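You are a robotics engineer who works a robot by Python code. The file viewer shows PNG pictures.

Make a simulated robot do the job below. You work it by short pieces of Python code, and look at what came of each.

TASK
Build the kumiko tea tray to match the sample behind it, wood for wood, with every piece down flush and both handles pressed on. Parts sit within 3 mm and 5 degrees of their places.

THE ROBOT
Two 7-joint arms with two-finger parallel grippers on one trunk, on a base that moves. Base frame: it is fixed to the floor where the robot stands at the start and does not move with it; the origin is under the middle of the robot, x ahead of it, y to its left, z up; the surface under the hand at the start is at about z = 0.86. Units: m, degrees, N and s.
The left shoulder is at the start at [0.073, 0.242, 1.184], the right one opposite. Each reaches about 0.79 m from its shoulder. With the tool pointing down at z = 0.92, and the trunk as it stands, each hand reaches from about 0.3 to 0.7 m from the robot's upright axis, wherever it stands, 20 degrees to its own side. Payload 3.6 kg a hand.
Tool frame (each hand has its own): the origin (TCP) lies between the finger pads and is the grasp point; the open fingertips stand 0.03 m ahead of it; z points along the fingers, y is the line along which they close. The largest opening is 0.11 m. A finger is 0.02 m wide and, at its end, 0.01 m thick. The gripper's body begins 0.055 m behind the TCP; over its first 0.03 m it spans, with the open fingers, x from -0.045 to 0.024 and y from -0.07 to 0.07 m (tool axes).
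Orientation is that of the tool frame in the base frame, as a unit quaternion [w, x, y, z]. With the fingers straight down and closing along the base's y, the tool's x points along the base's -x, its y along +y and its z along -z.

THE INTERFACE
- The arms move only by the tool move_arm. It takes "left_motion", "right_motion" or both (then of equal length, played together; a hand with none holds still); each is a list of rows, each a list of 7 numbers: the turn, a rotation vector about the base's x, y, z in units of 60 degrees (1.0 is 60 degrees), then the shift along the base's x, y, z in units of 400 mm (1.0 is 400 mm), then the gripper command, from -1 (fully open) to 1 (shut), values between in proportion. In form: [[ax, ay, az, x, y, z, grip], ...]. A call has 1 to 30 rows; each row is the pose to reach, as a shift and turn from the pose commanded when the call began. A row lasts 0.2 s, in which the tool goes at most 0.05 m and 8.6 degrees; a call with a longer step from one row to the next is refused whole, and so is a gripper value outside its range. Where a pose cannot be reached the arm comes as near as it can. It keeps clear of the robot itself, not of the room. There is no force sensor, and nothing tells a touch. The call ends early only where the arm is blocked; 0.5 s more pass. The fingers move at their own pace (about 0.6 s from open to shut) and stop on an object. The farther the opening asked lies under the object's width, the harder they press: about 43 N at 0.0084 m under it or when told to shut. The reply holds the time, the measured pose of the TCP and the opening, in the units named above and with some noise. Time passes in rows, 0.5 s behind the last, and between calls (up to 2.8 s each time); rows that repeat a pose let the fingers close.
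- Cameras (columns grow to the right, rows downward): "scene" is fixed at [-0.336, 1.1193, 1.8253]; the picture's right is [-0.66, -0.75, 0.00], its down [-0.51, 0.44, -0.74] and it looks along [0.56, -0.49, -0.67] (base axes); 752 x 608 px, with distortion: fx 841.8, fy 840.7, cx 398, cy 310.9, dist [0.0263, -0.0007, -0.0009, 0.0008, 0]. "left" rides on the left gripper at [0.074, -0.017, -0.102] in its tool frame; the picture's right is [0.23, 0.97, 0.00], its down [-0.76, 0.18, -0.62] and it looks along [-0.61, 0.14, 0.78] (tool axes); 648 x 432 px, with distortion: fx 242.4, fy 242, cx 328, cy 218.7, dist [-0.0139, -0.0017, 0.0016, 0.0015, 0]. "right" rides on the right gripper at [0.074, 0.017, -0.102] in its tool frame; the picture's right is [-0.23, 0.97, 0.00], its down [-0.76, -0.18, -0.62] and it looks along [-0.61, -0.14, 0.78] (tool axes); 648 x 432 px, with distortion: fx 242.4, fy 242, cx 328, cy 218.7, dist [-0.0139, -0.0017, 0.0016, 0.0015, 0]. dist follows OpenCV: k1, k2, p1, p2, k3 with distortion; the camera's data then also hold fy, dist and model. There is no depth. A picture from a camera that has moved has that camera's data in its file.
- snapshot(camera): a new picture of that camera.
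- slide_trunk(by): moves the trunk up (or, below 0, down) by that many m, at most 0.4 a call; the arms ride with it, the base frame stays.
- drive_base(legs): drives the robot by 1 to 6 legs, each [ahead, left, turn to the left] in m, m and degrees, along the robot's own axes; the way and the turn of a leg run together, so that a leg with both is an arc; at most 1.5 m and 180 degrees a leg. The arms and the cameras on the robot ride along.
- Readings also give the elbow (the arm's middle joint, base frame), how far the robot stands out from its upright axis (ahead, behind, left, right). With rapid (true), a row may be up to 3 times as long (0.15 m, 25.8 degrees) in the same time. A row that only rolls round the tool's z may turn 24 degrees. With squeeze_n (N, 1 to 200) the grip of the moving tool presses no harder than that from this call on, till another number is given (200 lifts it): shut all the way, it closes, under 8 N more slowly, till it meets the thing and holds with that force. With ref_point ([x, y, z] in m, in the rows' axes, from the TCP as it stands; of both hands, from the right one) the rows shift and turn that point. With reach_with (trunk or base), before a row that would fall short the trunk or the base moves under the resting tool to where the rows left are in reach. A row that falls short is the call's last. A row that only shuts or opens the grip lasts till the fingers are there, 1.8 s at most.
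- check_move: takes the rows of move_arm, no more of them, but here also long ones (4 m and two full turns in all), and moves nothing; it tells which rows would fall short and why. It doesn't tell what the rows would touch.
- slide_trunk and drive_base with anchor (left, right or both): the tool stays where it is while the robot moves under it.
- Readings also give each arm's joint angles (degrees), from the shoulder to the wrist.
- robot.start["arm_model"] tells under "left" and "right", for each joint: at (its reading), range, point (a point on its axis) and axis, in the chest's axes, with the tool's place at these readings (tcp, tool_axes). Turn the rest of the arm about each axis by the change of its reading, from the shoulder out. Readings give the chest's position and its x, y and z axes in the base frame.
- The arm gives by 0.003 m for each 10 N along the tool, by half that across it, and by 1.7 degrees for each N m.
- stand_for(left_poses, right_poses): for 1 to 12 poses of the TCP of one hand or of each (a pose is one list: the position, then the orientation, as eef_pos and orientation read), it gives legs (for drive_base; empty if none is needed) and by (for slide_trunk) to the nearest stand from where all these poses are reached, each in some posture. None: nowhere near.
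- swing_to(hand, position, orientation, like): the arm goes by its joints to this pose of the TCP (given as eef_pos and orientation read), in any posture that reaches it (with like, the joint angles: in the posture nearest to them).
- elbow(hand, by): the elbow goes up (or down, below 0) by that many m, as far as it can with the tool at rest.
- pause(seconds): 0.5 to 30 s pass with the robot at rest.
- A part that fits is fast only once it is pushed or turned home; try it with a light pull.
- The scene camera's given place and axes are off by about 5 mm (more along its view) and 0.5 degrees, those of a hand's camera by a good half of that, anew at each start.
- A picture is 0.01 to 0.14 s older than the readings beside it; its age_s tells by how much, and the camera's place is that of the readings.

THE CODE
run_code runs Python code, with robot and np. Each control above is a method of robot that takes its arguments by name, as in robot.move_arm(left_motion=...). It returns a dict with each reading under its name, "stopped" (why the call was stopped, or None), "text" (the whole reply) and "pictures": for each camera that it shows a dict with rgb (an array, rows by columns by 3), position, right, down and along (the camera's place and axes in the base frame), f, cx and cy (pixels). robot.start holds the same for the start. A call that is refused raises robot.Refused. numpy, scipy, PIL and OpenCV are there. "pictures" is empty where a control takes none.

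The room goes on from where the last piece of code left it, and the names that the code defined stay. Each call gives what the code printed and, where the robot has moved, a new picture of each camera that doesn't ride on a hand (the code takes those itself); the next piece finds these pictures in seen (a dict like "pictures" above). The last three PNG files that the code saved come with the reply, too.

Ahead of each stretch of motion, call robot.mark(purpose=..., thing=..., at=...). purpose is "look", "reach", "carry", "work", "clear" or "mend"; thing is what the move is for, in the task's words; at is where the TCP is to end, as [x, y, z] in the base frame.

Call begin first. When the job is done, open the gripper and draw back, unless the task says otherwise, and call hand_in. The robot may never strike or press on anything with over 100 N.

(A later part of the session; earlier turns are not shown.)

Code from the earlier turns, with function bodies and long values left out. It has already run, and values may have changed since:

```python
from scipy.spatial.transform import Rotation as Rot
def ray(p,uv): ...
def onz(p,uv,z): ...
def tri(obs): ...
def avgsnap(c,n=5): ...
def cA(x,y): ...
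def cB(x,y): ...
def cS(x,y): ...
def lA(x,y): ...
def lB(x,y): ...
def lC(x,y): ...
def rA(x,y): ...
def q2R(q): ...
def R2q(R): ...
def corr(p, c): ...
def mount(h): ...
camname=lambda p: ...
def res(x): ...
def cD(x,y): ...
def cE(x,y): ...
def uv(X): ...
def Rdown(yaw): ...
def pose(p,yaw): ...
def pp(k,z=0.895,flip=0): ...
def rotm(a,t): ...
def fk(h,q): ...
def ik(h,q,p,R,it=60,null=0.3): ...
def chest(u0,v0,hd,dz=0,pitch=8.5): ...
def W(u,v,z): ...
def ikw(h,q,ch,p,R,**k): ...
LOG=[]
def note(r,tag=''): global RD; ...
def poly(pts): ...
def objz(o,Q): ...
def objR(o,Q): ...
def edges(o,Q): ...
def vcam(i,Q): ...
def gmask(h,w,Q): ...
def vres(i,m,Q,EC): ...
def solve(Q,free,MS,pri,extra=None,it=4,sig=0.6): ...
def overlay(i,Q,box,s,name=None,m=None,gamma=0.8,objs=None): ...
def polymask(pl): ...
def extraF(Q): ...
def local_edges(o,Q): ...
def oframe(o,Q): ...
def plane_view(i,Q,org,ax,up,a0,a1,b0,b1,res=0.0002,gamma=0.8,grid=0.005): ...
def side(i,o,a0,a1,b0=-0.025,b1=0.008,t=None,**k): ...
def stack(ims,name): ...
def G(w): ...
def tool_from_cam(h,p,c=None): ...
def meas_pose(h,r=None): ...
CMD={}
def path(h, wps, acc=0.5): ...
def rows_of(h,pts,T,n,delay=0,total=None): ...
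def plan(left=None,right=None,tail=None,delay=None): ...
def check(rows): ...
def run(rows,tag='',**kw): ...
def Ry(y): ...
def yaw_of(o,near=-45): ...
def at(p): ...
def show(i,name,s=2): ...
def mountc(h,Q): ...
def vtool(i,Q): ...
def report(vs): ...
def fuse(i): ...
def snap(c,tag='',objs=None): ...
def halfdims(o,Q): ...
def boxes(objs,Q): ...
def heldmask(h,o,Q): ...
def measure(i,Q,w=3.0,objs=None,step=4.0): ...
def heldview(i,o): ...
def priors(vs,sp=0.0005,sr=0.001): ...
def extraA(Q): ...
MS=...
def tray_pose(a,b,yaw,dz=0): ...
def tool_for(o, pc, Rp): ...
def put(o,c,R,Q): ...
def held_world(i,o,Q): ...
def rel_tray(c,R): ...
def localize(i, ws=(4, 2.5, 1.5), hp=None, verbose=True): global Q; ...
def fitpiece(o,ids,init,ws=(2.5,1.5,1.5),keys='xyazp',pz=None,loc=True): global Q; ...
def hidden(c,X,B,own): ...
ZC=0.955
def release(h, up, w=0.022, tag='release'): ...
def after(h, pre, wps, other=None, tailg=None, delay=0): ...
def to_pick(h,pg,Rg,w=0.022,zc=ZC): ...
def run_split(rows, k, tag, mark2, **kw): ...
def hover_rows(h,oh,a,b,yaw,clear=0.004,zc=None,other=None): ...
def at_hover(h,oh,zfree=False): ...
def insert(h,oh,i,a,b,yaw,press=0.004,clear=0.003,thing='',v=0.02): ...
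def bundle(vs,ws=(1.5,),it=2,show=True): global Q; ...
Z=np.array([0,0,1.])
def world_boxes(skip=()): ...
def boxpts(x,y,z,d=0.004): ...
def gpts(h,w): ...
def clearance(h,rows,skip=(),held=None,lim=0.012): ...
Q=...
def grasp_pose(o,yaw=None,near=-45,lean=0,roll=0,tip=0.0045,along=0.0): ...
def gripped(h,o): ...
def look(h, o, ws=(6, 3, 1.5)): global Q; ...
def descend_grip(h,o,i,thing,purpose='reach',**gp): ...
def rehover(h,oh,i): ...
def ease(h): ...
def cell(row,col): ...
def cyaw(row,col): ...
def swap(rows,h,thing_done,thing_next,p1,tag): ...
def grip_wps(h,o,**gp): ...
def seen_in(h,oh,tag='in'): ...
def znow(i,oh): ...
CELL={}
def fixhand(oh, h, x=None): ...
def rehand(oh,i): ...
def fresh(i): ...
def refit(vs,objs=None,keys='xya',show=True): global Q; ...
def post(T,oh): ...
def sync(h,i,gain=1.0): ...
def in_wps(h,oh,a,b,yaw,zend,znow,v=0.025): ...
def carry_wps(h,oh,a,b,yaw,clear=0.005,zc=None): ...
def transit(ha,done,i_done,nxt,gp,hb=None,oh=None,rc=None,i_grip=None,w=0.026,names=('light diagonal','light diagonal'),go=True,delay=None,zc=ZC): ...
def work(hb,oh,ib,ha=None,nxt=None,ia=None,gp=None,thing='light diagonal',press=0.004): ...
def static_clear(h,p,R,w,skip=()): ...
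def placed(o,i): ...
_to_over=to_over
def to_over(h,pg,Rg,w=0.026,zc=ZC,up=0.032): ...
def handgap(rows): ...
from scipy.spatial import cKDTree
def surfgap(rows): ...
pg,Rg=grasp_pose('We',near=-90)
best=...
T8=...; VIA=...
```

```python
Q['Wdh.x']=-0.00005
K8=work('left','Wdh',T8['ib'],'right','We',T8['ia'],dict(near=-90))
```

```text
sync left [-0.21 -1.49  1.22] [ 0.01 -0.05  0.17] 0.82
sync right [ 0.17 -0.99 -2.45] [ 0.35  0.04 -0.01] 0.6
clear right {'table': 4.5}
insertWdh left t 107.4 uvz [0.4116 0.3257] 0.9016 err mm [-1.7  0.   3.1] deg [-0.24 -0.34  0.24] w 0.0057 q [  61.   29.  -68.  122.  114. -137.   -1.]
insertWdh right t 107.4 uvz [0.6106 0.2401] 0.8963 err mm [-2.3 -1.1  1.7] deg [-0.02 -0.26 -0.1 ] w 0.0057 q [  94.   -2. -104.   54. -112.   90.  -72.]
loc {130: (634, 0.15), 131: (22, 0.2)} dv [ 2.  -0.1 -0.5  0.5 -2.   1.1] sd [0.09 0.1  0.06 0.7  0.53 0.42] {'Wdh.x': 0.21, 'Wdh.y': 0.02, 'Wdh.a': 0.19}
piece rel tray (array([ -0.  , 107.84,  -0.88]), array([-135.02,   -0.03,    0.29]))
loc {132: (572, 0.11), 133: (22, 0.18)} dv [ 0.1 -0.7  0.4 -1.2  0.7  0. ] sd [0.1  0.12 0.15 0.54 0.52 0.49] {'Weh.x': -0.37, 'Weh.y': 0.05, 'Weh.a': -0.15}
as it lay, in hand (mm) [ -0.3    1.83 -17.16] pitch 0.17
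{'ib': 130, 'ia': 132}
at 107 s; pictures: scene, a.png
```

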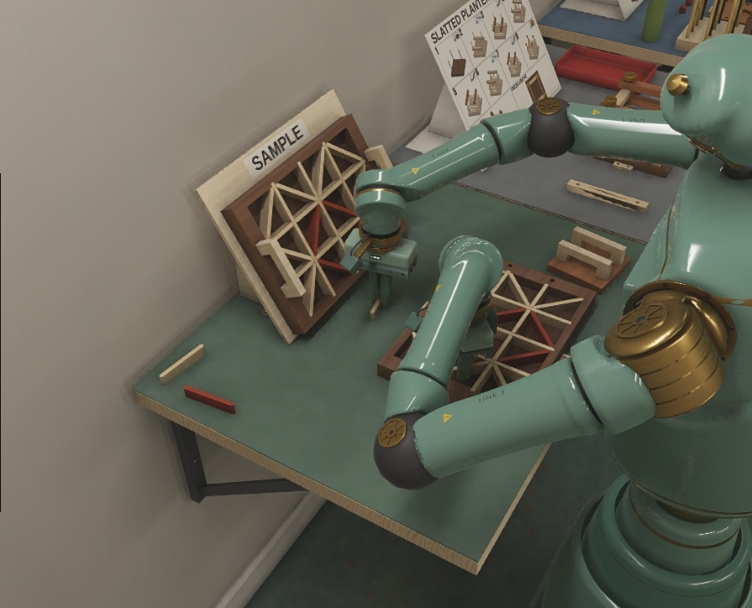

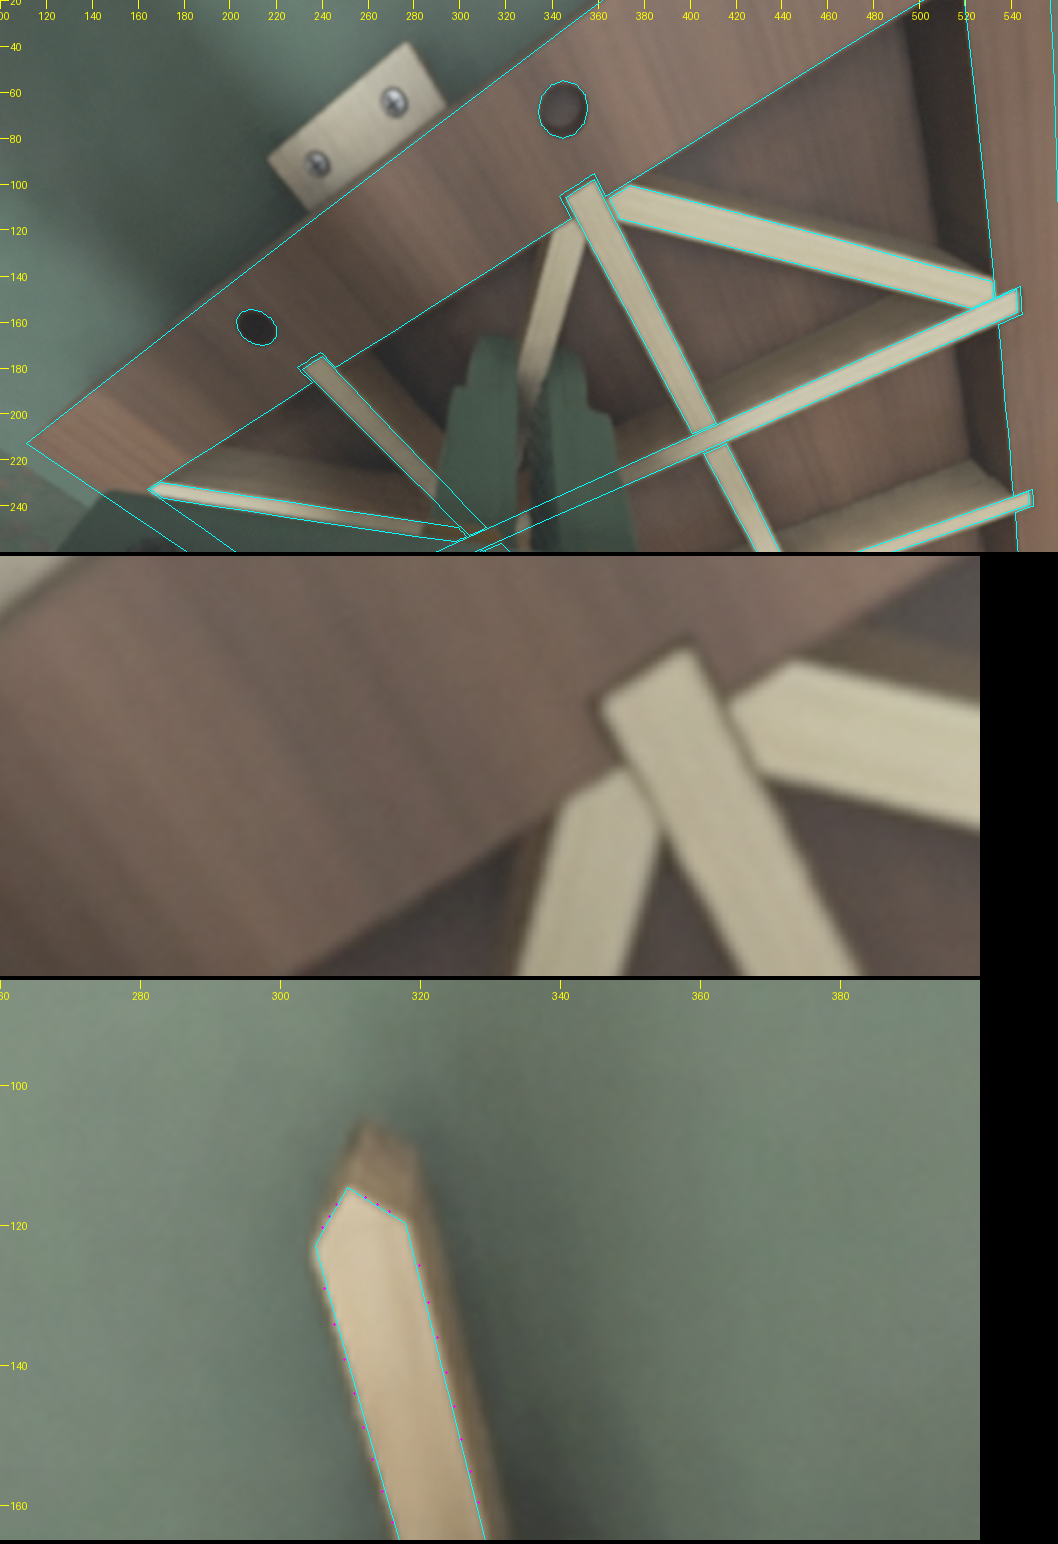

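```python
fixhand('Weh','right',-0.0003)
gpRa=dict(near=-170,lean=15)
print(static_clear('left',*grasp_pose('Ra',**gpRa),0.026,('Ra',)))
T9=transit('left','Wd',130,'Ra',gpRa,'right','Weh',(0,1),132,delay={'right':3})
if T9: post(T9,'Weh')
```

```text
{'table': 3.2}
sync right [-1.53 -1.16  0.65] [-0.03 -0.3   0.  ] 0.5
check: 18 rows; every row is in reach
clear left {'table': 8.4, 'floor': 0.5, 'rim': 10.7, 'L1p': 10.9, 'L2p': 10.9, 'C1p': 10.7}
clear right {'table': -0.4, 'rim': 5.0, 'L1p': 5.5, 'C1p': 5.5, 'C3p': 5.5, 'Wbp': 7.1}
hand gap 0.194 surfaces 0.05
carryWeh/rel left t 108.1 uvz [0.4127 0.3262] 0.9003 err mm [-0.8  0.8 -1.3] deg [-0.24 -0.34  0.24] w 0.0218 q [  60.   29.  -67.  123.  114. -138.   -0.]
carryWeh left t 111.9 uvz [0.7087 0.5648] 0.9258 err mm [-1.2 -0.7 -1.1] deg [-0.    0.07 -0.01] w 0.026 q [  68.   27.  -34.   58.   75. -110. -128.]
carryWeh right t 111.9 uvz [0.4839 0.2527] 0.9257 err mm [-0.9 -0.9 -0.4] deg [-0.18  0.25  0.4 ] w 0.0057 q [  96.    8.  -99.   92. -122.   97.   10.]
loc {134: (92, 0.16)} dv [ 0.5  0.3 -0.  -0.1  0.1  0.2] sd [0.21 0.35 0.32 0.97 0.99 0.86] {}
Ra moved mm [ 0.11 -0.02] deg -0.01 n 50 res 0.08
loc {135: (773, 0.1), 136: (22, 0.22)} dv [ 0.  -0.2 -0.3  1.6 -1.7  2.9] sd [0.1  0.12 0.06 0.68 0.49 0.33] {'Weh.x': -0.59, 'Weh.y': -0.0, 'Weh.a': 0.82}
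piece rel tray (array([72.41, 36.57, 22.59]), array([-134.75,   -0.19,   -0.05]))
{'ia': 134, 'ok': True, 'ib': 135}
{135: 0.09}
L1p (array([36.1 ,  0.04, -0.25]), array([-90.,   0.,   0.])) {'x': 0.21, 'y': 0.17, 'a': 2.01}
L2p (array([-35.85,   0.15,  -0.25]), array([-90.02,   0.  ,   0.  ])) {'x': 0.25, 'y': 0.24, 'a': 2.3}
C1p (array([-0.08, 72.21, -0.25]), array([0.03, 0.  , 0.  ])) {'x': 0.13, 'y': 0.09, 'a': 1.22}
C2p (array([ -0.07, -72.04,  -0.25]), array([0.15, 0.  , 0.  ])) {'x': 0.25, 'y': 0.3, 'a': 3.18}
C3p (array([-0.15,  0.13, -0.25]), array([0.03, 0.  , 0.  ])) {'x': 0.2, 'y': 0.26, 'a': 2.97}
in-hand x now -0.59 at the grip -0.3
piece rel tray (array([72.2 , 36.37, 22.6 ]), array([-134.8 ,   -0.19,   -0.03]))
target [71.95 36.2 ]
at 112 s; pictures: scene, a.png
```

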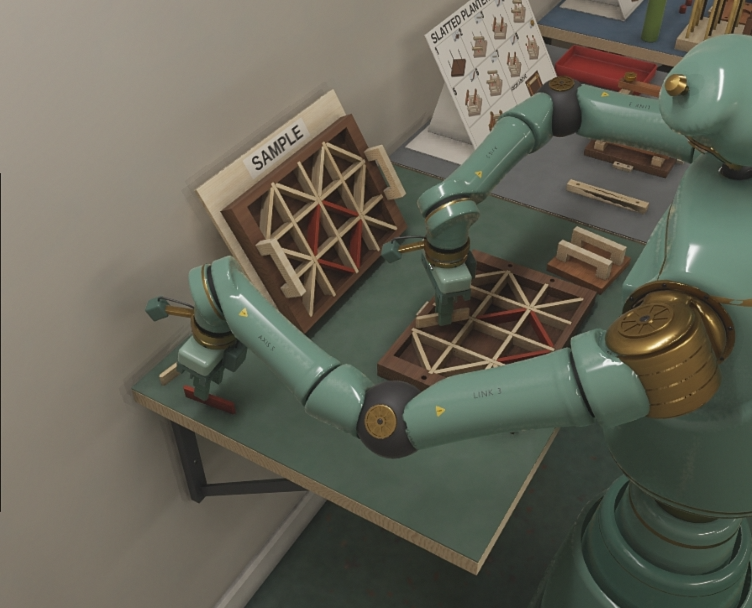

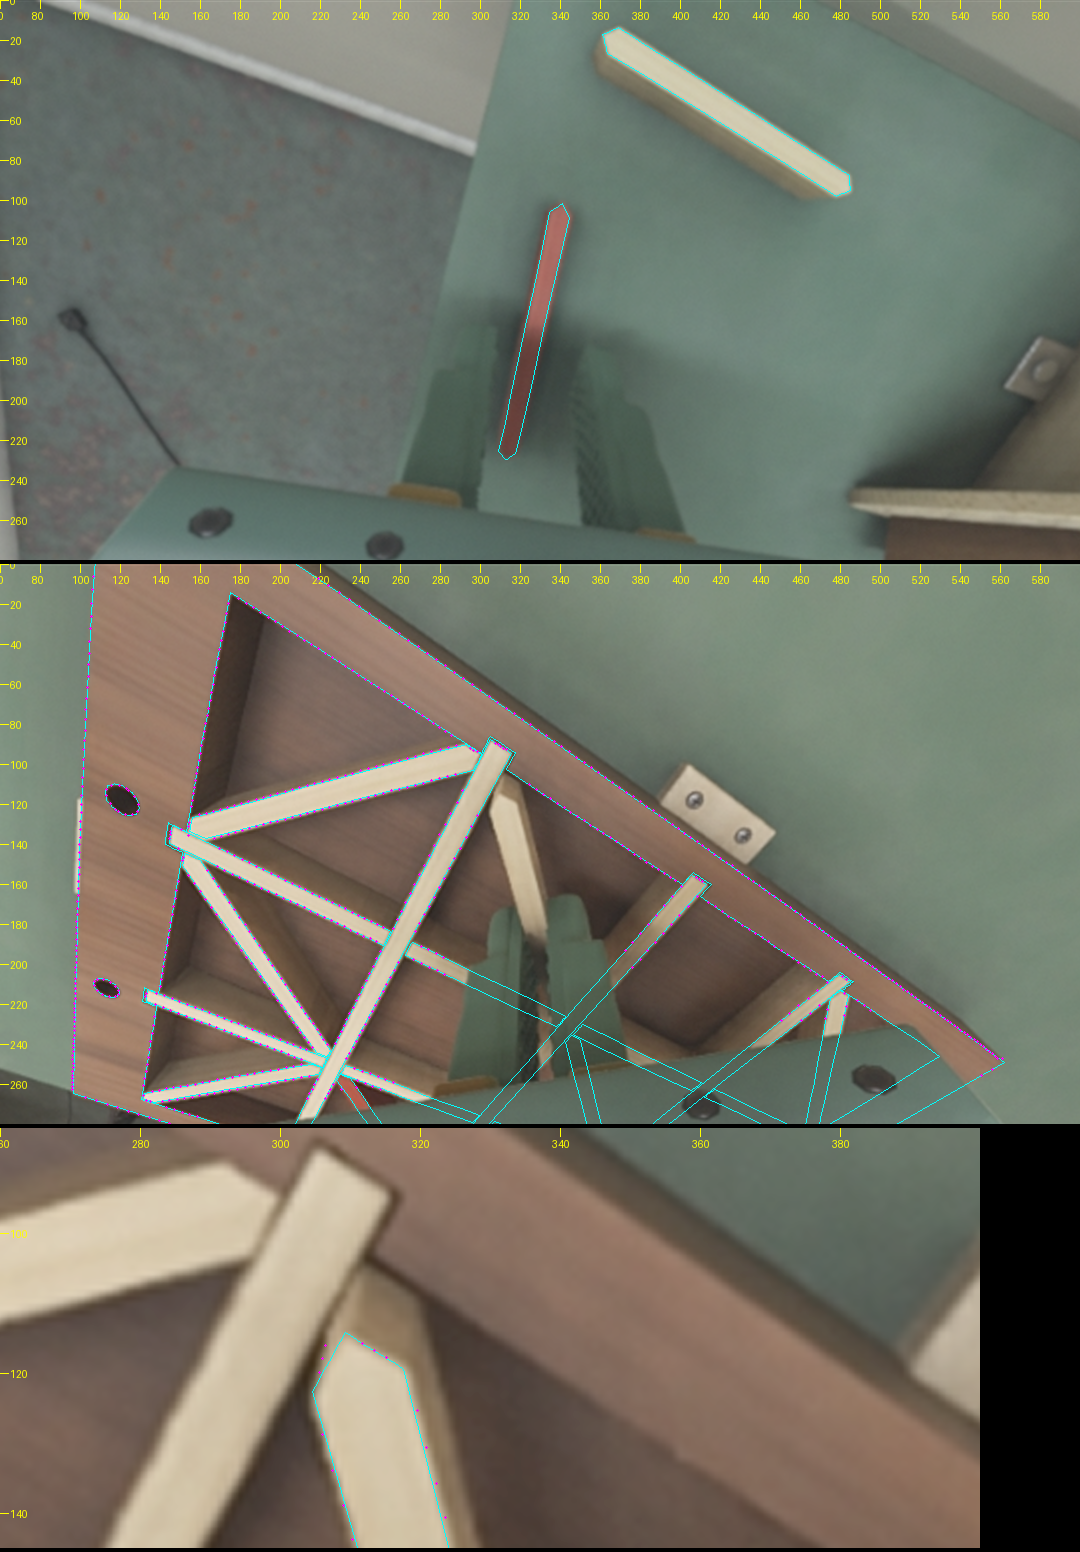

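```python
import inspect
print(T9.keys())
print({h:(np.round(uv(CMD[h]['p']),4) if isinstance(CMD[h],dict) else CMD[h]) for h in CMD})
```

```text
dict_keys(['ia', 'ok', 'ib'])
{'left': array([0.71  , 0.5651]), 'right': array([0.485 , 0.2533])}
at 112 s; pictures: none, as the robot has not moved
```

```python
K9=work('right','Weh',T9['ib'],'left','Ra',T9['ia'],gpRa)
```

```text
sync right [ 0.25  0.28 -0.4 ] [-0.15  0.11  0.2 ] 0.82
sync left [-1.69 -1.34 -0.98] [ 0.04  0.08 -0.09] 0.6
clear left {'table': 3.2}
insertWeh left t 113.4 uvz [0.7093 0.5641] 0.8944 err mm [-0.4 -1.2 -0.5] deg [-0.    0.07 -0.01] w 0.0056 q [  66.   26.  -35.   55.   72. -104. -132.]
insertWeh right t 113.4 uvz [0.485  0.2527] 0.9034 err mm [ 0.2 -0.5  4.3] deg [-0.   -0.04 -0.17] w 0.0057 q [  93.    8. -100.   91. -124.   95.   11.]
loc {137: (763, 0.14), 138: (22, 0.21)} dv [-0.5 -0.1  0.4  1.9 -1.  -0.3] sd [0.09 0.1  0.07 0.63 0.51 0.34] {'Weh.x': -0.17, 'Weh.y': 0.02, 'Weh.a': -0.1}
piece rel tray (array([71.95, 36.31, -0.21]), array([-135.15,    0.15,    0.06]))
loc {139: (83, 0.16), 140: (29, 0.06)} dv [ 0.7 -0.8  0.9 -0.1  0.2 -0.3] sd [0.54 0.36 0.63 1.18 1.03 1.02] {'Rah.x': -3.74, 'Rah.y': -0.15, 'Rah.a': 0.79}
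as it lay, in hand (mm) [ -4.41  -1.46 -17.  ] pitch -14.92
{'ib': 137, 'ia': 139}
at 113 s; pictures: scene, a.png
```

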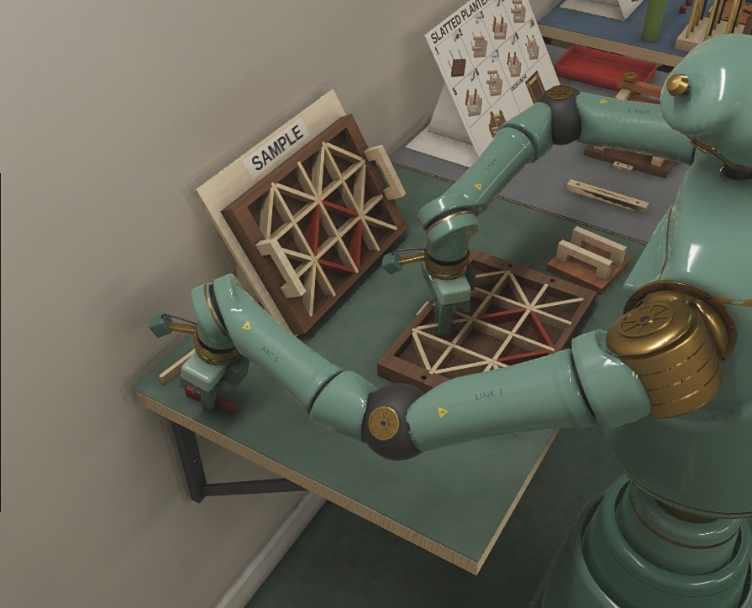

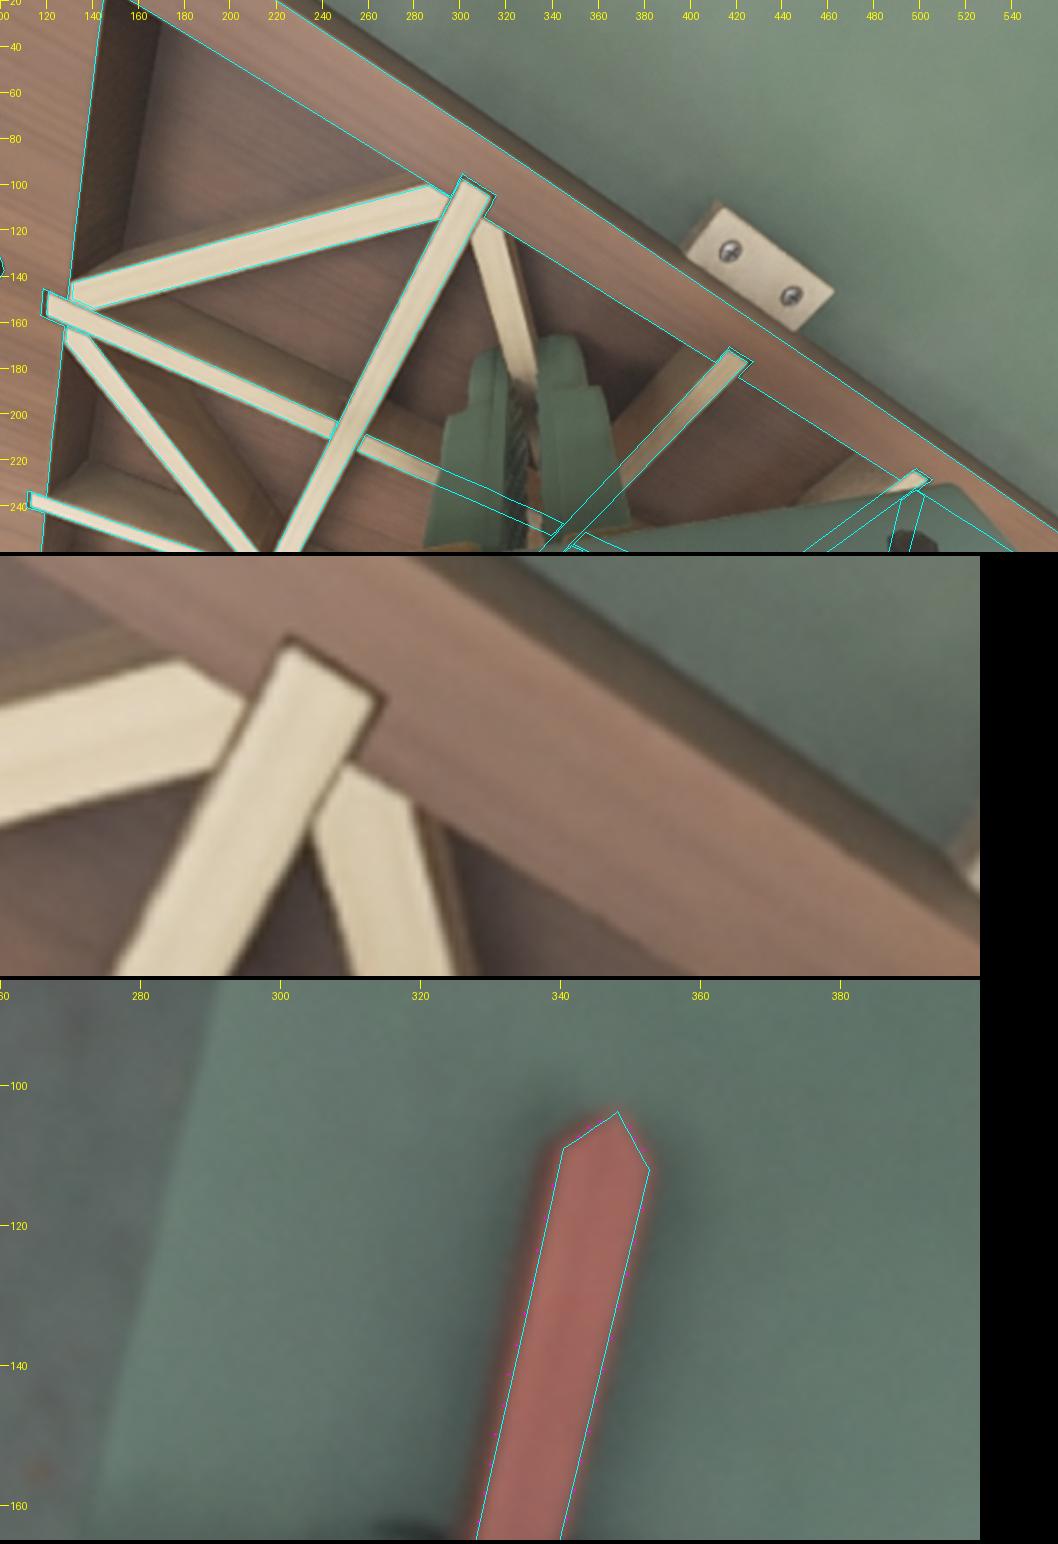

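```python
def pq(p,R):
    q=Rot.from_matrix(R).as_quat(); return [float(x) for x in np.r_[p,q[3],q[:3]]]
for roll in(-15,-17,-18):
  for lean in (0,10,-10):
    pg,Rg=grasp_pose('Wa',near=-90,roll=roll,lean=lean,tip=0.008)
    wr=pg-0.19*Rg[:,2]
    print(roll,lean,uv(pg),round(pg[2],4),'wrist',uv(wr),round(wr[2],3),'dist',round(np.linalg.norm(wr-W(0.12,0.467,1.186)),3),round(np.linalg.norm(wr-W(0.183,0.431,1.186)),3),static_clear('left',pg,Rg,0.016,('Wa',)))
pg,Rg=grasp_pose('Wa',near=-90,roll=-17,tip=0.008)
pc=tray_pose(*cell(0,2),0)[0]+[0,0,0.017]
Lp=[pq(pg,Rg),pq(pg-0.04*Rg[:,2],Rg),pq(pc,Ry(-45))]
Rp=[pq(W(0.346,-0.0144,0.916),Ry(-8)),pq(W(0.339,-0.066,0.916),Ry(-8)),pq(tray_pose(0,0.158,0,0.042)[0],Ry(0)),pq(tray_pose(0,-0.158,0,0.042)[0],Ry(0))]
print(robot.stand_for(left_poses=Lp)['text'])
print(robot.stand_for(left_poses=Lp,right_poses=Rp)['text'])
print(RD['text'][:1800])
```

```text
-15 0 [0.7938 0.5303] 0.8971 wrist [0.745 0.536] 1.081 dist 0.638 0.581 {'wall': 5.6, 'table': 3.3}
-15 10 [0.7932 0.5253] 0.8975 wrist [0.7407 0.4994] 1.078 dist 0.631 0.572 {'wall': 7.6, 'table': 2.5}
-15 -10 [0.7944 0.5353] 0.8975 wrist [0.7493 0.5727] 1.078 dist 0.647 0.594 {'wall': 3.6, 'table': 2.5}
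-17 0 [0.7928 0.5304] 0.8968 wrist [0.7376 0.5369] 1.078 dist 0.631 0.575 {'wall': 8.9, 'table': 2.7}
-17 10 [0.7922 0.5254] 0.8972 wrist [0.7334 0.5006] 1.076 dist 0.624 0.566 {'wall': 11.0, 'table': 1.9}
-17 -10 [0.7934 0.5353] 0.8972 wrist [0.7419 0.5732] 1.076 dist 0.64 0.587 {'wall': 7.0, 'table': 1.9}
-18 0 [0.7923 0.5304] 0.8966 wrist [0.734  0.5373] 1.077 dist 0.627 0.572 {'wall': 10.6, 'table': 2.4}
-18 10 [0.7917 0.5255] 0.8971 wrist [0.7298 0.5012] 1.075 dist 0.621 0.562 {'wall': 12.7, 'table': 1.7}
-18 -10 [0.7929 0.5354] 0.8971 wrist [0.7383 0.5734] 1.075 dist 0.637 0.584 {'wall': 8.6, 'table': 1.7}
legs: [[0.075, 0.0, 0.0], [0.0, 0.0, -30.0]]
by: 0.0
legs: [[-0.075, 0.225, 0.0], [0.0, 0.0, -30.0]]
by: -0.2
clock: 113.4
left_eef_pos: [0.491, 0.7617, 0.8944]
left_orientation: [-0.028, 0.969, 0.212, 0.127]
left_width: 0.0056
left_joint angles: [66.1, 25.6, -35.3, 54.6, 71.7, -103.5, -131.7]
left_elbow: [0.1652, 0.6794, 1.0503]
right_eef_pos: [0.3784, 0.3949, 0.9034]
right_orientation: [0.001, 0.85, 0.527, -0.001]
right_width: 0.0057
right_joint angles: [93.2, 7.5, -100.3, 91.1, -124.1, 95.0, 11.1]
right_elbow: [0.4149, 0.1134, 1.1524]
left joints allow a turn about the tool's z of: [40.0, -360.0]
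right joints allow a turn about the tool's z of: [180.0, -190.0]
trunk travel left (down, up): [-0.3, 0.463]
robot x, y, heading: [-0.0293, 0.2285, 18.7]
stands out: [0.73, 0.284, 0.434, 0.313]
chest position: [0.0197, 0.2474, 1.1866]
chest axes: [[0.9365, 0.3184, -0.1469], [-0.3219, 0.9468, 0.0], [0.1391, 0.0472, 0.9892]]
at 113 s; pictures: scene
```

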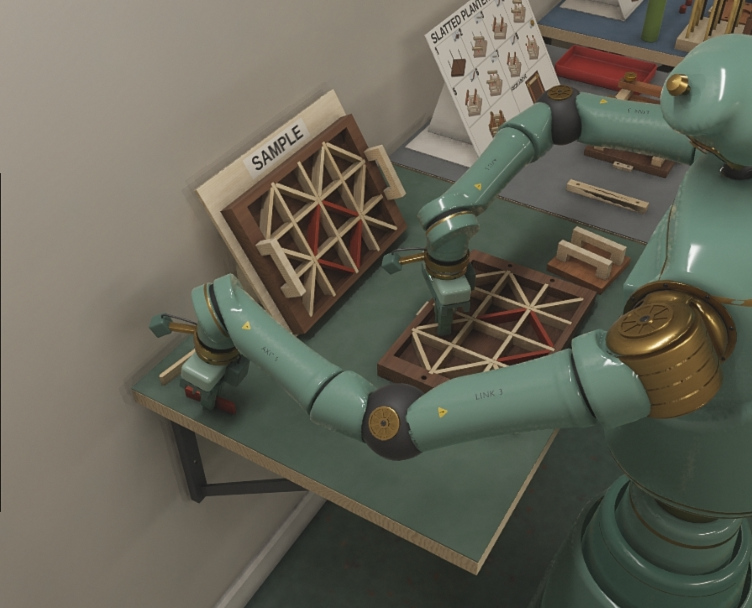

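```python
fixhand('Rah','left',-0.0035)
placed('We',137)
BC=np.array([-0.0293,0.2285,0]); 
def rotb(p,R,deg):
    M=Rot.from_euler('z',deg,degrees=True).as_matrix(); return BC+M@(p-BC), M@R
def hgrasp(o,near=-180,depth=0.023):
    c,_=oframe(o,Q); R=Ry(yaw_of(o,near)); return c+Z*(0.03-depth),R
sv={h:dict(CMD[h]) for h in CMD}
sync('left',139,0.5); CELL['Rah']=(1,1)
p1,R1=tool_for('Rah',*tray_pose(*cell(1,1),cyaw(1,1),0.023)); pl,Rl=rotb(np.r_[p1[:2],ZC+0.003],R1,15)
ph,Rh_=hgrasp('H1'); pr,Rr=rotb(np.r_[ph[:2],0.962],Rh_,15)
print(uv(pl),uv(pr),cyaw(1,1),yaw_of('H1',-180))
wl=[dict(p=np.r_[CMD['left']['p'][:2],ZC+0.003],r=0.03,v=0.15),dict(p=pl,R=Rl)]
wr=[dict(p=np.r_[CMD['right']['p'][:2],0.962],v=0.16,r=0.03),dict(p=pr,R=Rr,g=G(0.032))]
rowsA=after('right',release('right',max(0.0,min(0.005,vtool(137,Q)[0][2]-CMD['right']['p'][2]))),wr,other={'left':wl})
check(rowsA); clearance('right',rowsA,('Wep',)); clearance('left',rowsA,held='Rah'); handgap(rowsA)
```

```text
sync left [-0.18 -1.7  -1.49] [ 0.04  0.11 -0.11] 0.5
[0.4004 0.3437] [0.3977 0.0718] -45 -188.08347226411502
check: 24 rows; every row is in reach
clear right {'table': 9.0, 'floor': 1.1, 'rim': 10.8, 'L1p': 10.5, 'C1p': 11.1, 'C3p': 10.7}
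clear left {'table': 0.5}
hand gap 0.272 surfaces 0.135
at 113 s; pictures: scene
```

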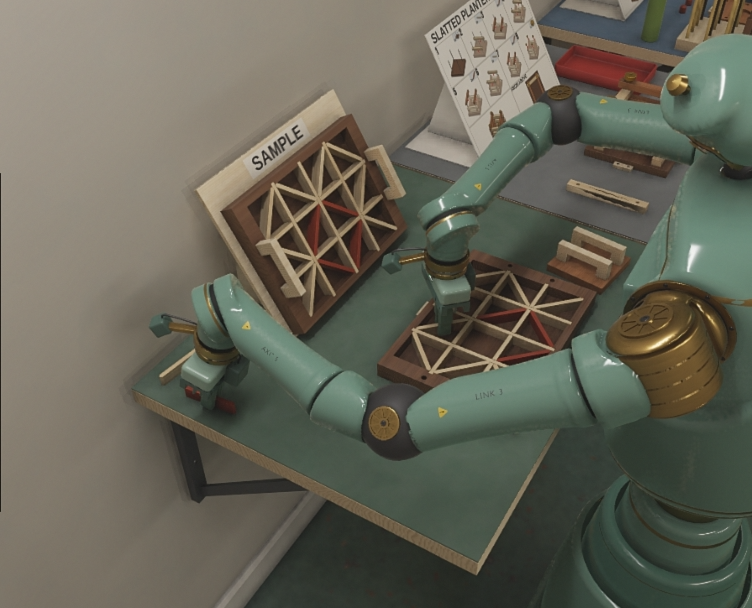

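```python
r=swap(rowsA,'right','light diagonal','red diagonal',pl,'carryRah')
iA=snap('left','preturn'); jA=heldview(iA,'Rah')
localize(iA,ws=(6,3,1.5),hp={'Rah.x':(Q['Rah.x'],0.001),'Rah.y':(0,0.0003),'Rah.a':(0,0.004)})
iB=snap('right','preturn'); localize(iB,ws=(6,3,1.5))
stack([overlay(iA,Q,(0,0,648,300),2,None),overlay(iB,Q,(0,0,648,432),2,None)],'a.png'); print(iA,iB)
```

```text
carryRah/rel right t 114.4 uvz [0.4856 0.254 ] 0.9023 err mm [ 0.3  0.9 -0.6] deg [-0.06  0.06 -0.17] w 0.0221 q [  93.    8. -100.   91. -124.   95.   11.]
carryRah left t 119.1 uvz [0.4023 0.3458] 0.9579 err mm [ 1.1  2.5 -0.1] deg [ 0.26 -0.05 -0.03] w 0.0056 q [  96.   31.  -95.  118.  135. -115.   96.]
carryRah right t 119.1 uvz [0.4006 0.0711] 0.9627 err mm [2.9 0.2 0.7] deg [ 0.19 -0.31 -0.43] w 0.0317 q [  96.   46.  -94.  133. -129.  106.   48.]
loc {141: (858, 0.15), 142: (29, 0.09)} dv [ 0.5  0.   0.5  0.6 -2.4  0.3] sd [0.11 0.15 0.13 0.76 0.59 0.36] {'Rah.x': -3.43, 'Rah.y': -0.09, 'Rah.a': 0.24}
loc {143: (1308, 0.15)} dv [ 0.3 -0.3  0.2 -1.  -0.3 -1.2] sd [0.07 0.1  0.06 0.47 0.29 0.23] {}
141 143
at 119 s; pictures: scene, a.png
```

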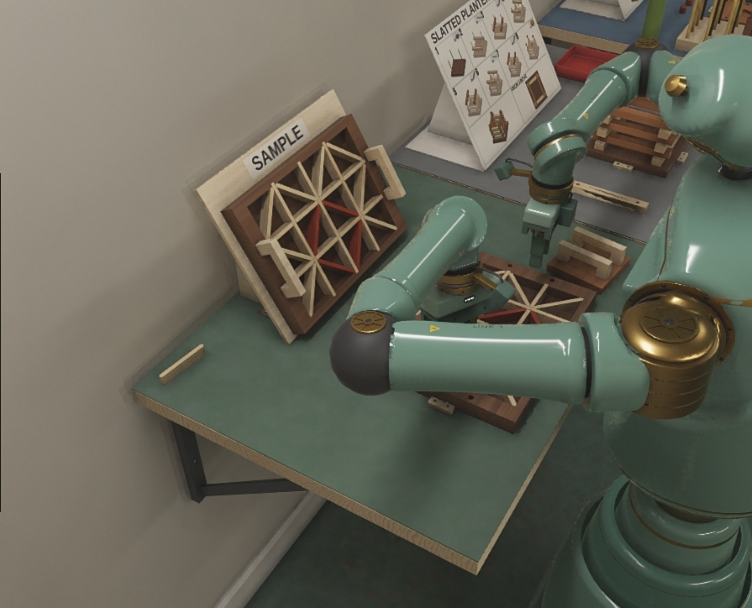

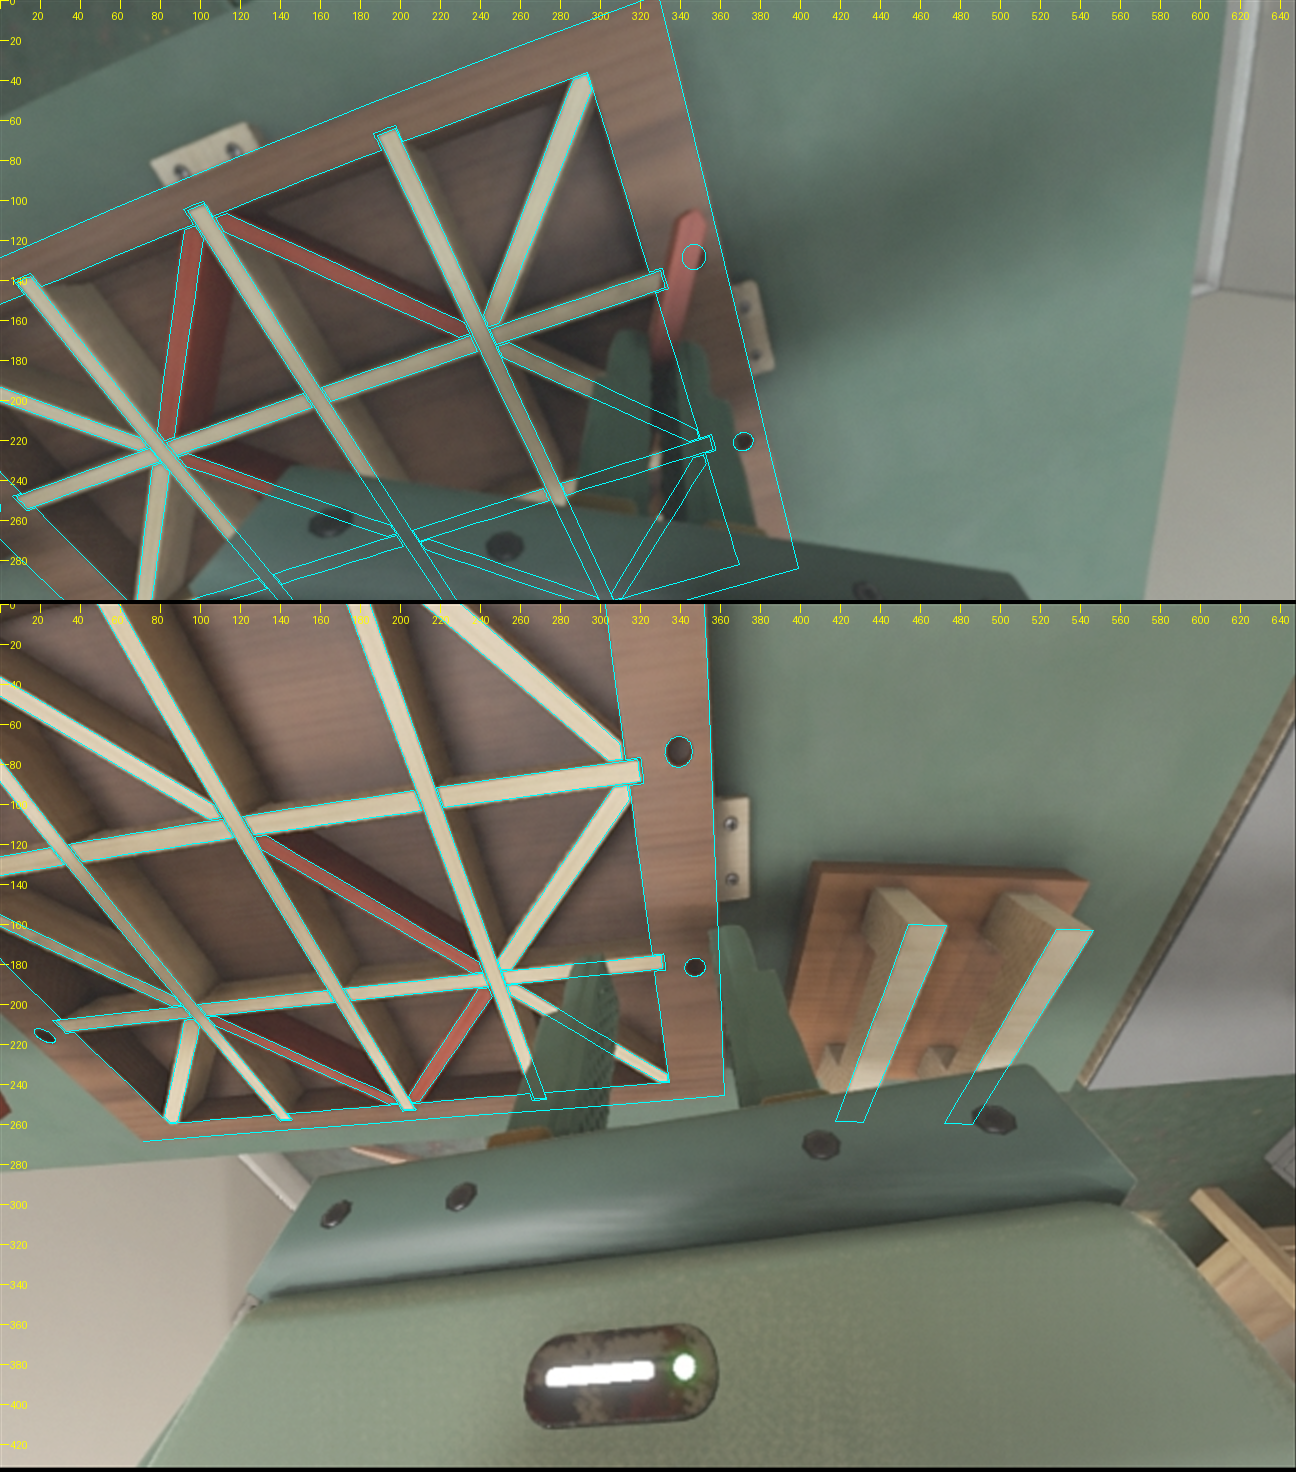

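```python
print(RD['right_elbow'],RD['left_elbow'])
pre={h:meas_pose(h) for h in CMD}
robot.mark(purpose='carry',thing='red diagonal',at=at(np.r_[p1[:2],ZC+0.003]))
r=robot.drive_base(legs=[[0,0,-15]]); note(r,'turn'); print(r['text'])
for h in CMD:
    p,R=meas_pose(h); dR=R@pre[h][1].T
    print(h,uv(p),p[2],np.round(Rot.from_matrix(dR).as_rotvec(degrees=True),2))
```

```text
[0.4101, -0.0876, 1.1702] [0.1846, 0.7036, 1.1628]
clock: 120.4
left_eef_pos: [0.317, 0.3736, 0.9578]
left_orientation: [-0.126, 0.223, 0.966, 0.029]
left_width: 0.0056
left_joint angles: [95.5, 31.1, -94.6, 118.0, 135.4, -115.1, 95.3]
left_elbow: [0.2952, 0.632, 1.1649]
right_eef_pos: [0.3348, 0.0981, 0.9619]
right_orientation: [-0.001, 0.996, 0.093, 0.002]
right_width: 0.0317
right_joint angles: [95.8, 45.7, -93.6, 133.2, -128.8, 105.5, 47.8]
right_elbow: [0.3126, -0.1926, 1.1701]
trunk travel left (down, up): [-0.299, 0.464]
robot x, y, heading: [-0.0298, 0.2299, 4.1]
stands out: [0.46, 0.295, 0.439, 0.507]
chest position: [0.0233, 0.2348, 1.186]
chest axes: [[0.9864, 0.0698, -0.149], [-0.0707, 0.9975, -0.0005], [0.1486, 0.011, 0.9888]]
left [0.42   0.2522] 0.9578 [ -0.28   0.03 -14.74]
right [ 0.3486 -0.0144] 0.9619 [  0.02   0.13 -14.51]
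at 120 s; pictures: scene
```

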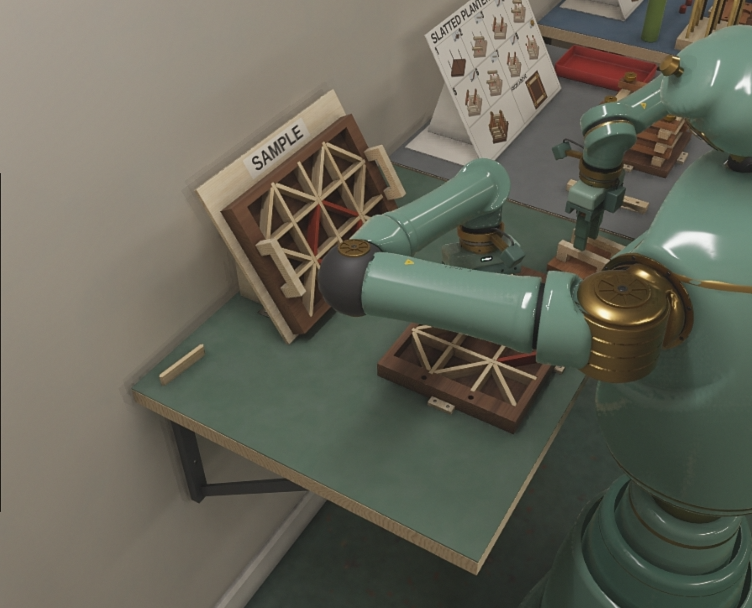

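```python
M_=Rot.from_euler('z',-14.6,degrees=True).as_matrix(); BC2=np.array([-0.0298,0.2299,0])
for h in CMD: CMD[h]['p']=BC2+M_@(CMD[h]['p']-BC); CMD[h]['R']=M_@CMD[h]['R']
LOG[-1][1]['cmd']={h:dict(CMD[h]) for h in CMD}
iA=snap('left','postturn'); jA=heldview(iA,'Rah')
localize(iA,ws=(8,5,3,1.5),hp={'Rah.x':(Q['Rah.x'],0.001),'Rah.y':(0,0.0003),'Rah.a':(0,0.004)})
iB=snap('right','postturn'); localize(iB,ws=(8,5,3,1.5))
print(rel_tray(*held_world(iA,'Rah',Q)),np.array(cell(1,1))*1000)
for h,i in(('left',iA),('right',iB)):
    p,R=vtool(i,Q); print(h,np.round((p-CMD[h]['p'])*1000,2),np.round(Rot.from_matrix(R@CMD[h]['R'].T).as_rotvec(degrees=True),2))
stack([overlay(iA,Q,(0,0,648,300),2,None),overlay(iB,Q,(0,0,648,300),2,None)],'a.png'); print(iA,iB)
```

```text
loc {144: (1213, 0.13), 145: (23, 0.09)} dv [ 0.4  1.  -0.2  1.1 -0.2  1.4] sd [0.07 0.11 0.05 0.55 0.3  0.22] {'Rah.x': -3.07, 'Rah.y': -0.07, 'Rah.a': 0.72}
loc {146: (1202, 0.14)} dv [-0.5 -0.5 -0.5 -1.4 -1.  -0.1] sd [0.09 0.11 0.09 0.48 0.38 0.29] {}
(array([ 2.26, 40.  , 56.21]), array([-44.87,   0.03,  -0.01])) [ 0.1296 36.1681]
left [ 1.95  0.76 -0.19] [-0.01  0.03 -0.31]
right [ 2.38 -2.1  -0.08] [ 0.14 -0.21 -0.35]
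144 146
at 120 s; pictures: a.png
```

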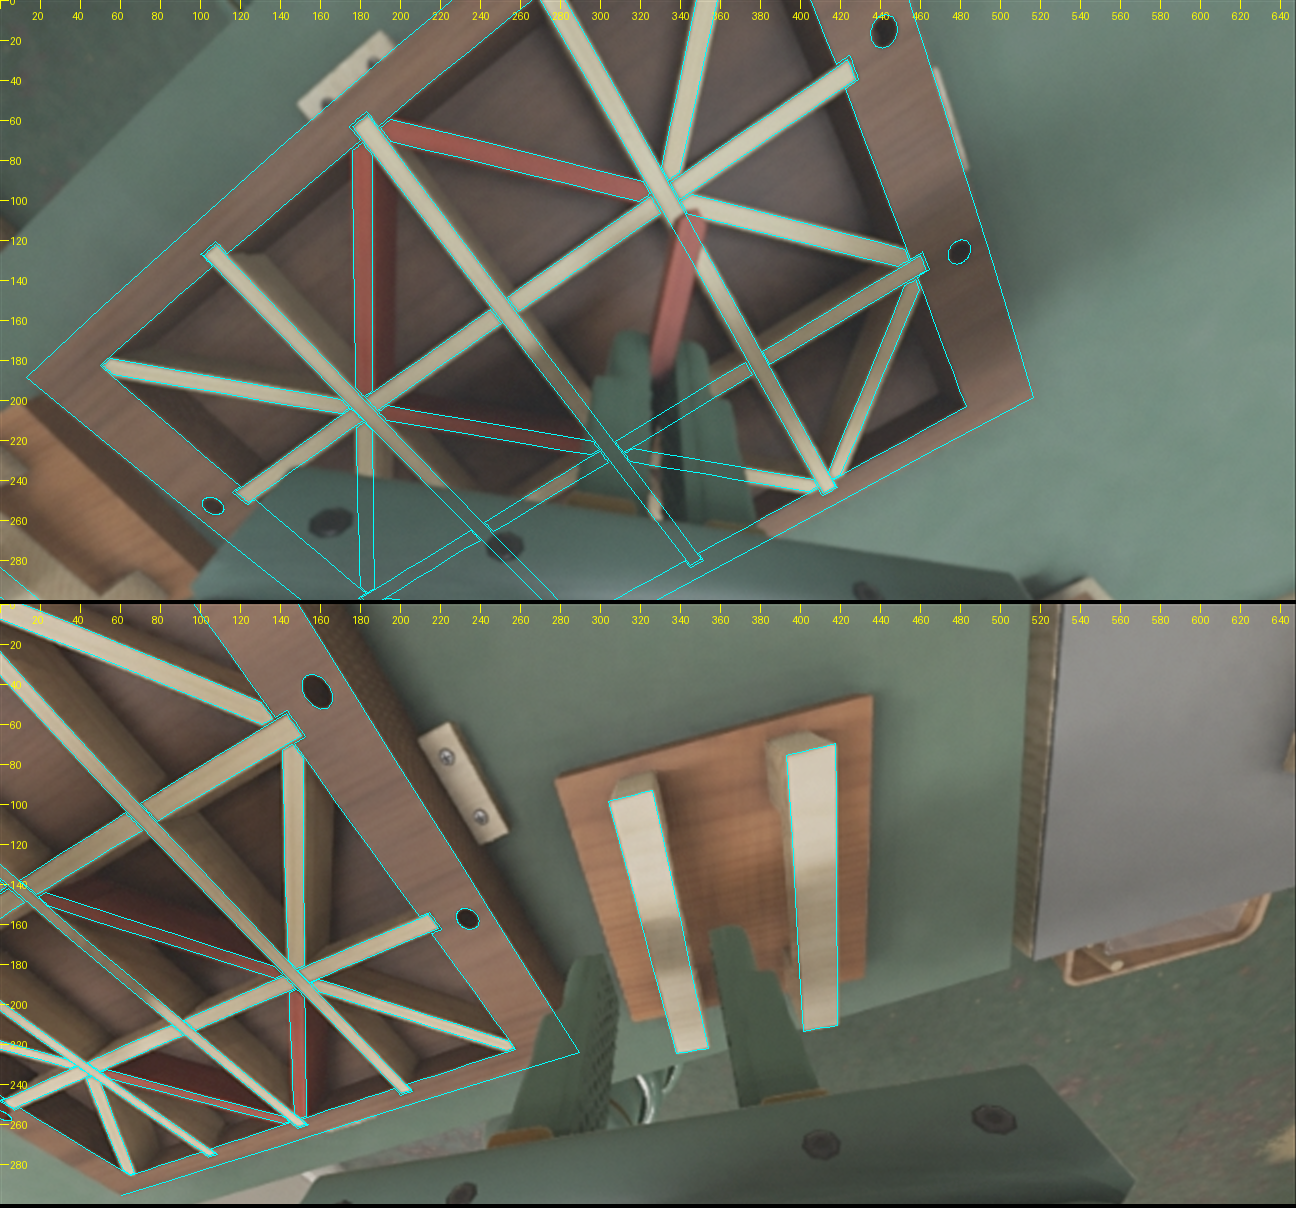

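```python
fixhand('Rah','left',-0.00335)
sync('left',144,0.85)
p1,R1=tool_for('Rah',*tray_pose(*cell(1,1),cyaw(1,1),0.023))
rows=plan(left=[dict(p=p1+[0,0,0.012],R=R1,v=0.07,r=0.002),dict(p=p1,v=0.03)])
r=check(rows); clearance('left',rows,held='Rah')
assert 'every row is in reach' in r['text']
robot.mark(purpose='carry',thing='red diagonal',at=at(p1)); run(rows,'hoverRah')
ib,jb=at_hover('left','Rah'); T10=dict(ib=ib); post(T10,'Rah')
stack([overlay(ib,Q,(60,0,600,280),2,None,MS[ib]),overlay(jb,Q,(260,85,400,145),7,None,MS[jb])],'a.png')
```

```text
sync left [ 1.95  0.76 -0.19] [-0.01  0.03 -0.31] 0.85
check: 4 rows; every row is in reach
clear left {'L1p': 5.5, 'L2p': 5.5, 'C1p': 5.5, 'C3p': 5.5, 'Wdp': 7.4, 'Wep': 7.4, 'Rcp': 7.5, 'Rdp': 7.5}
hoverRah left t 121.9 uvz [0.4177 0.2472] 0.9246 err mm [-0.7 -1.   0.1] deg [-0.03 -0.05  0.23] w 0.0056 q [  91.   30.  -96.  116.  129. -113.   94.]
loc {147: (1265, 0.17), 148: (26, 0.09)} dv [ 0.8  1.1  0.6  1.  -0.7  0.7] sd [0.06 0.1  0.04 0.58 0.27 0.19] {'Rah.x': -3.38, 'Rah.y': -0.13, 'Rah.a': 0.31}
piece rel tray (array([ 0.14, 35.3 , 22.95]), array([-44.84,   0.05,  -0.04]))
{147: 0.13}
L1p (array([35.89,  0.03, -0.25]), array([-89.9,   0. ,   0. ])) {'x': 0.2, 'y': 0.19, 'a': 1.96}
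L2p (array([-35.91,   0.06,  -0.25]), array([-89.95,   0.  ,   0.  ])) {'x': 0.06, 'y': 0.12, 'a': 0.47}
C1p (array([-0.26, 72.12, -0.25]), array([0.12, 0.  , 0.  ])) {'x': 0.27, 'y': 0.1, 'a': 0.65}
C2p (array([  0.1 , -71.9 ,  -0.25]), array([0.07, 0.  , 0.  ])) {'x': 0.16, 'y': 0.2, 'a': 2.49}
C3p (array([ 0.11, -0.01, -0.25]), array([-0.04,  0.  ,  0.  ])) {'x': 0.12, 'y': 0.12, 'a': 1.69}
in-hand x now -3.38 at the grip -3.35
piece rel tray (array([ 0.13, 35.34, 22.88]), array([-44.82,   0.  ,  -0.  ]))
target [-0.06 36.06]
at 122 s; pictures: scene, a.png
```

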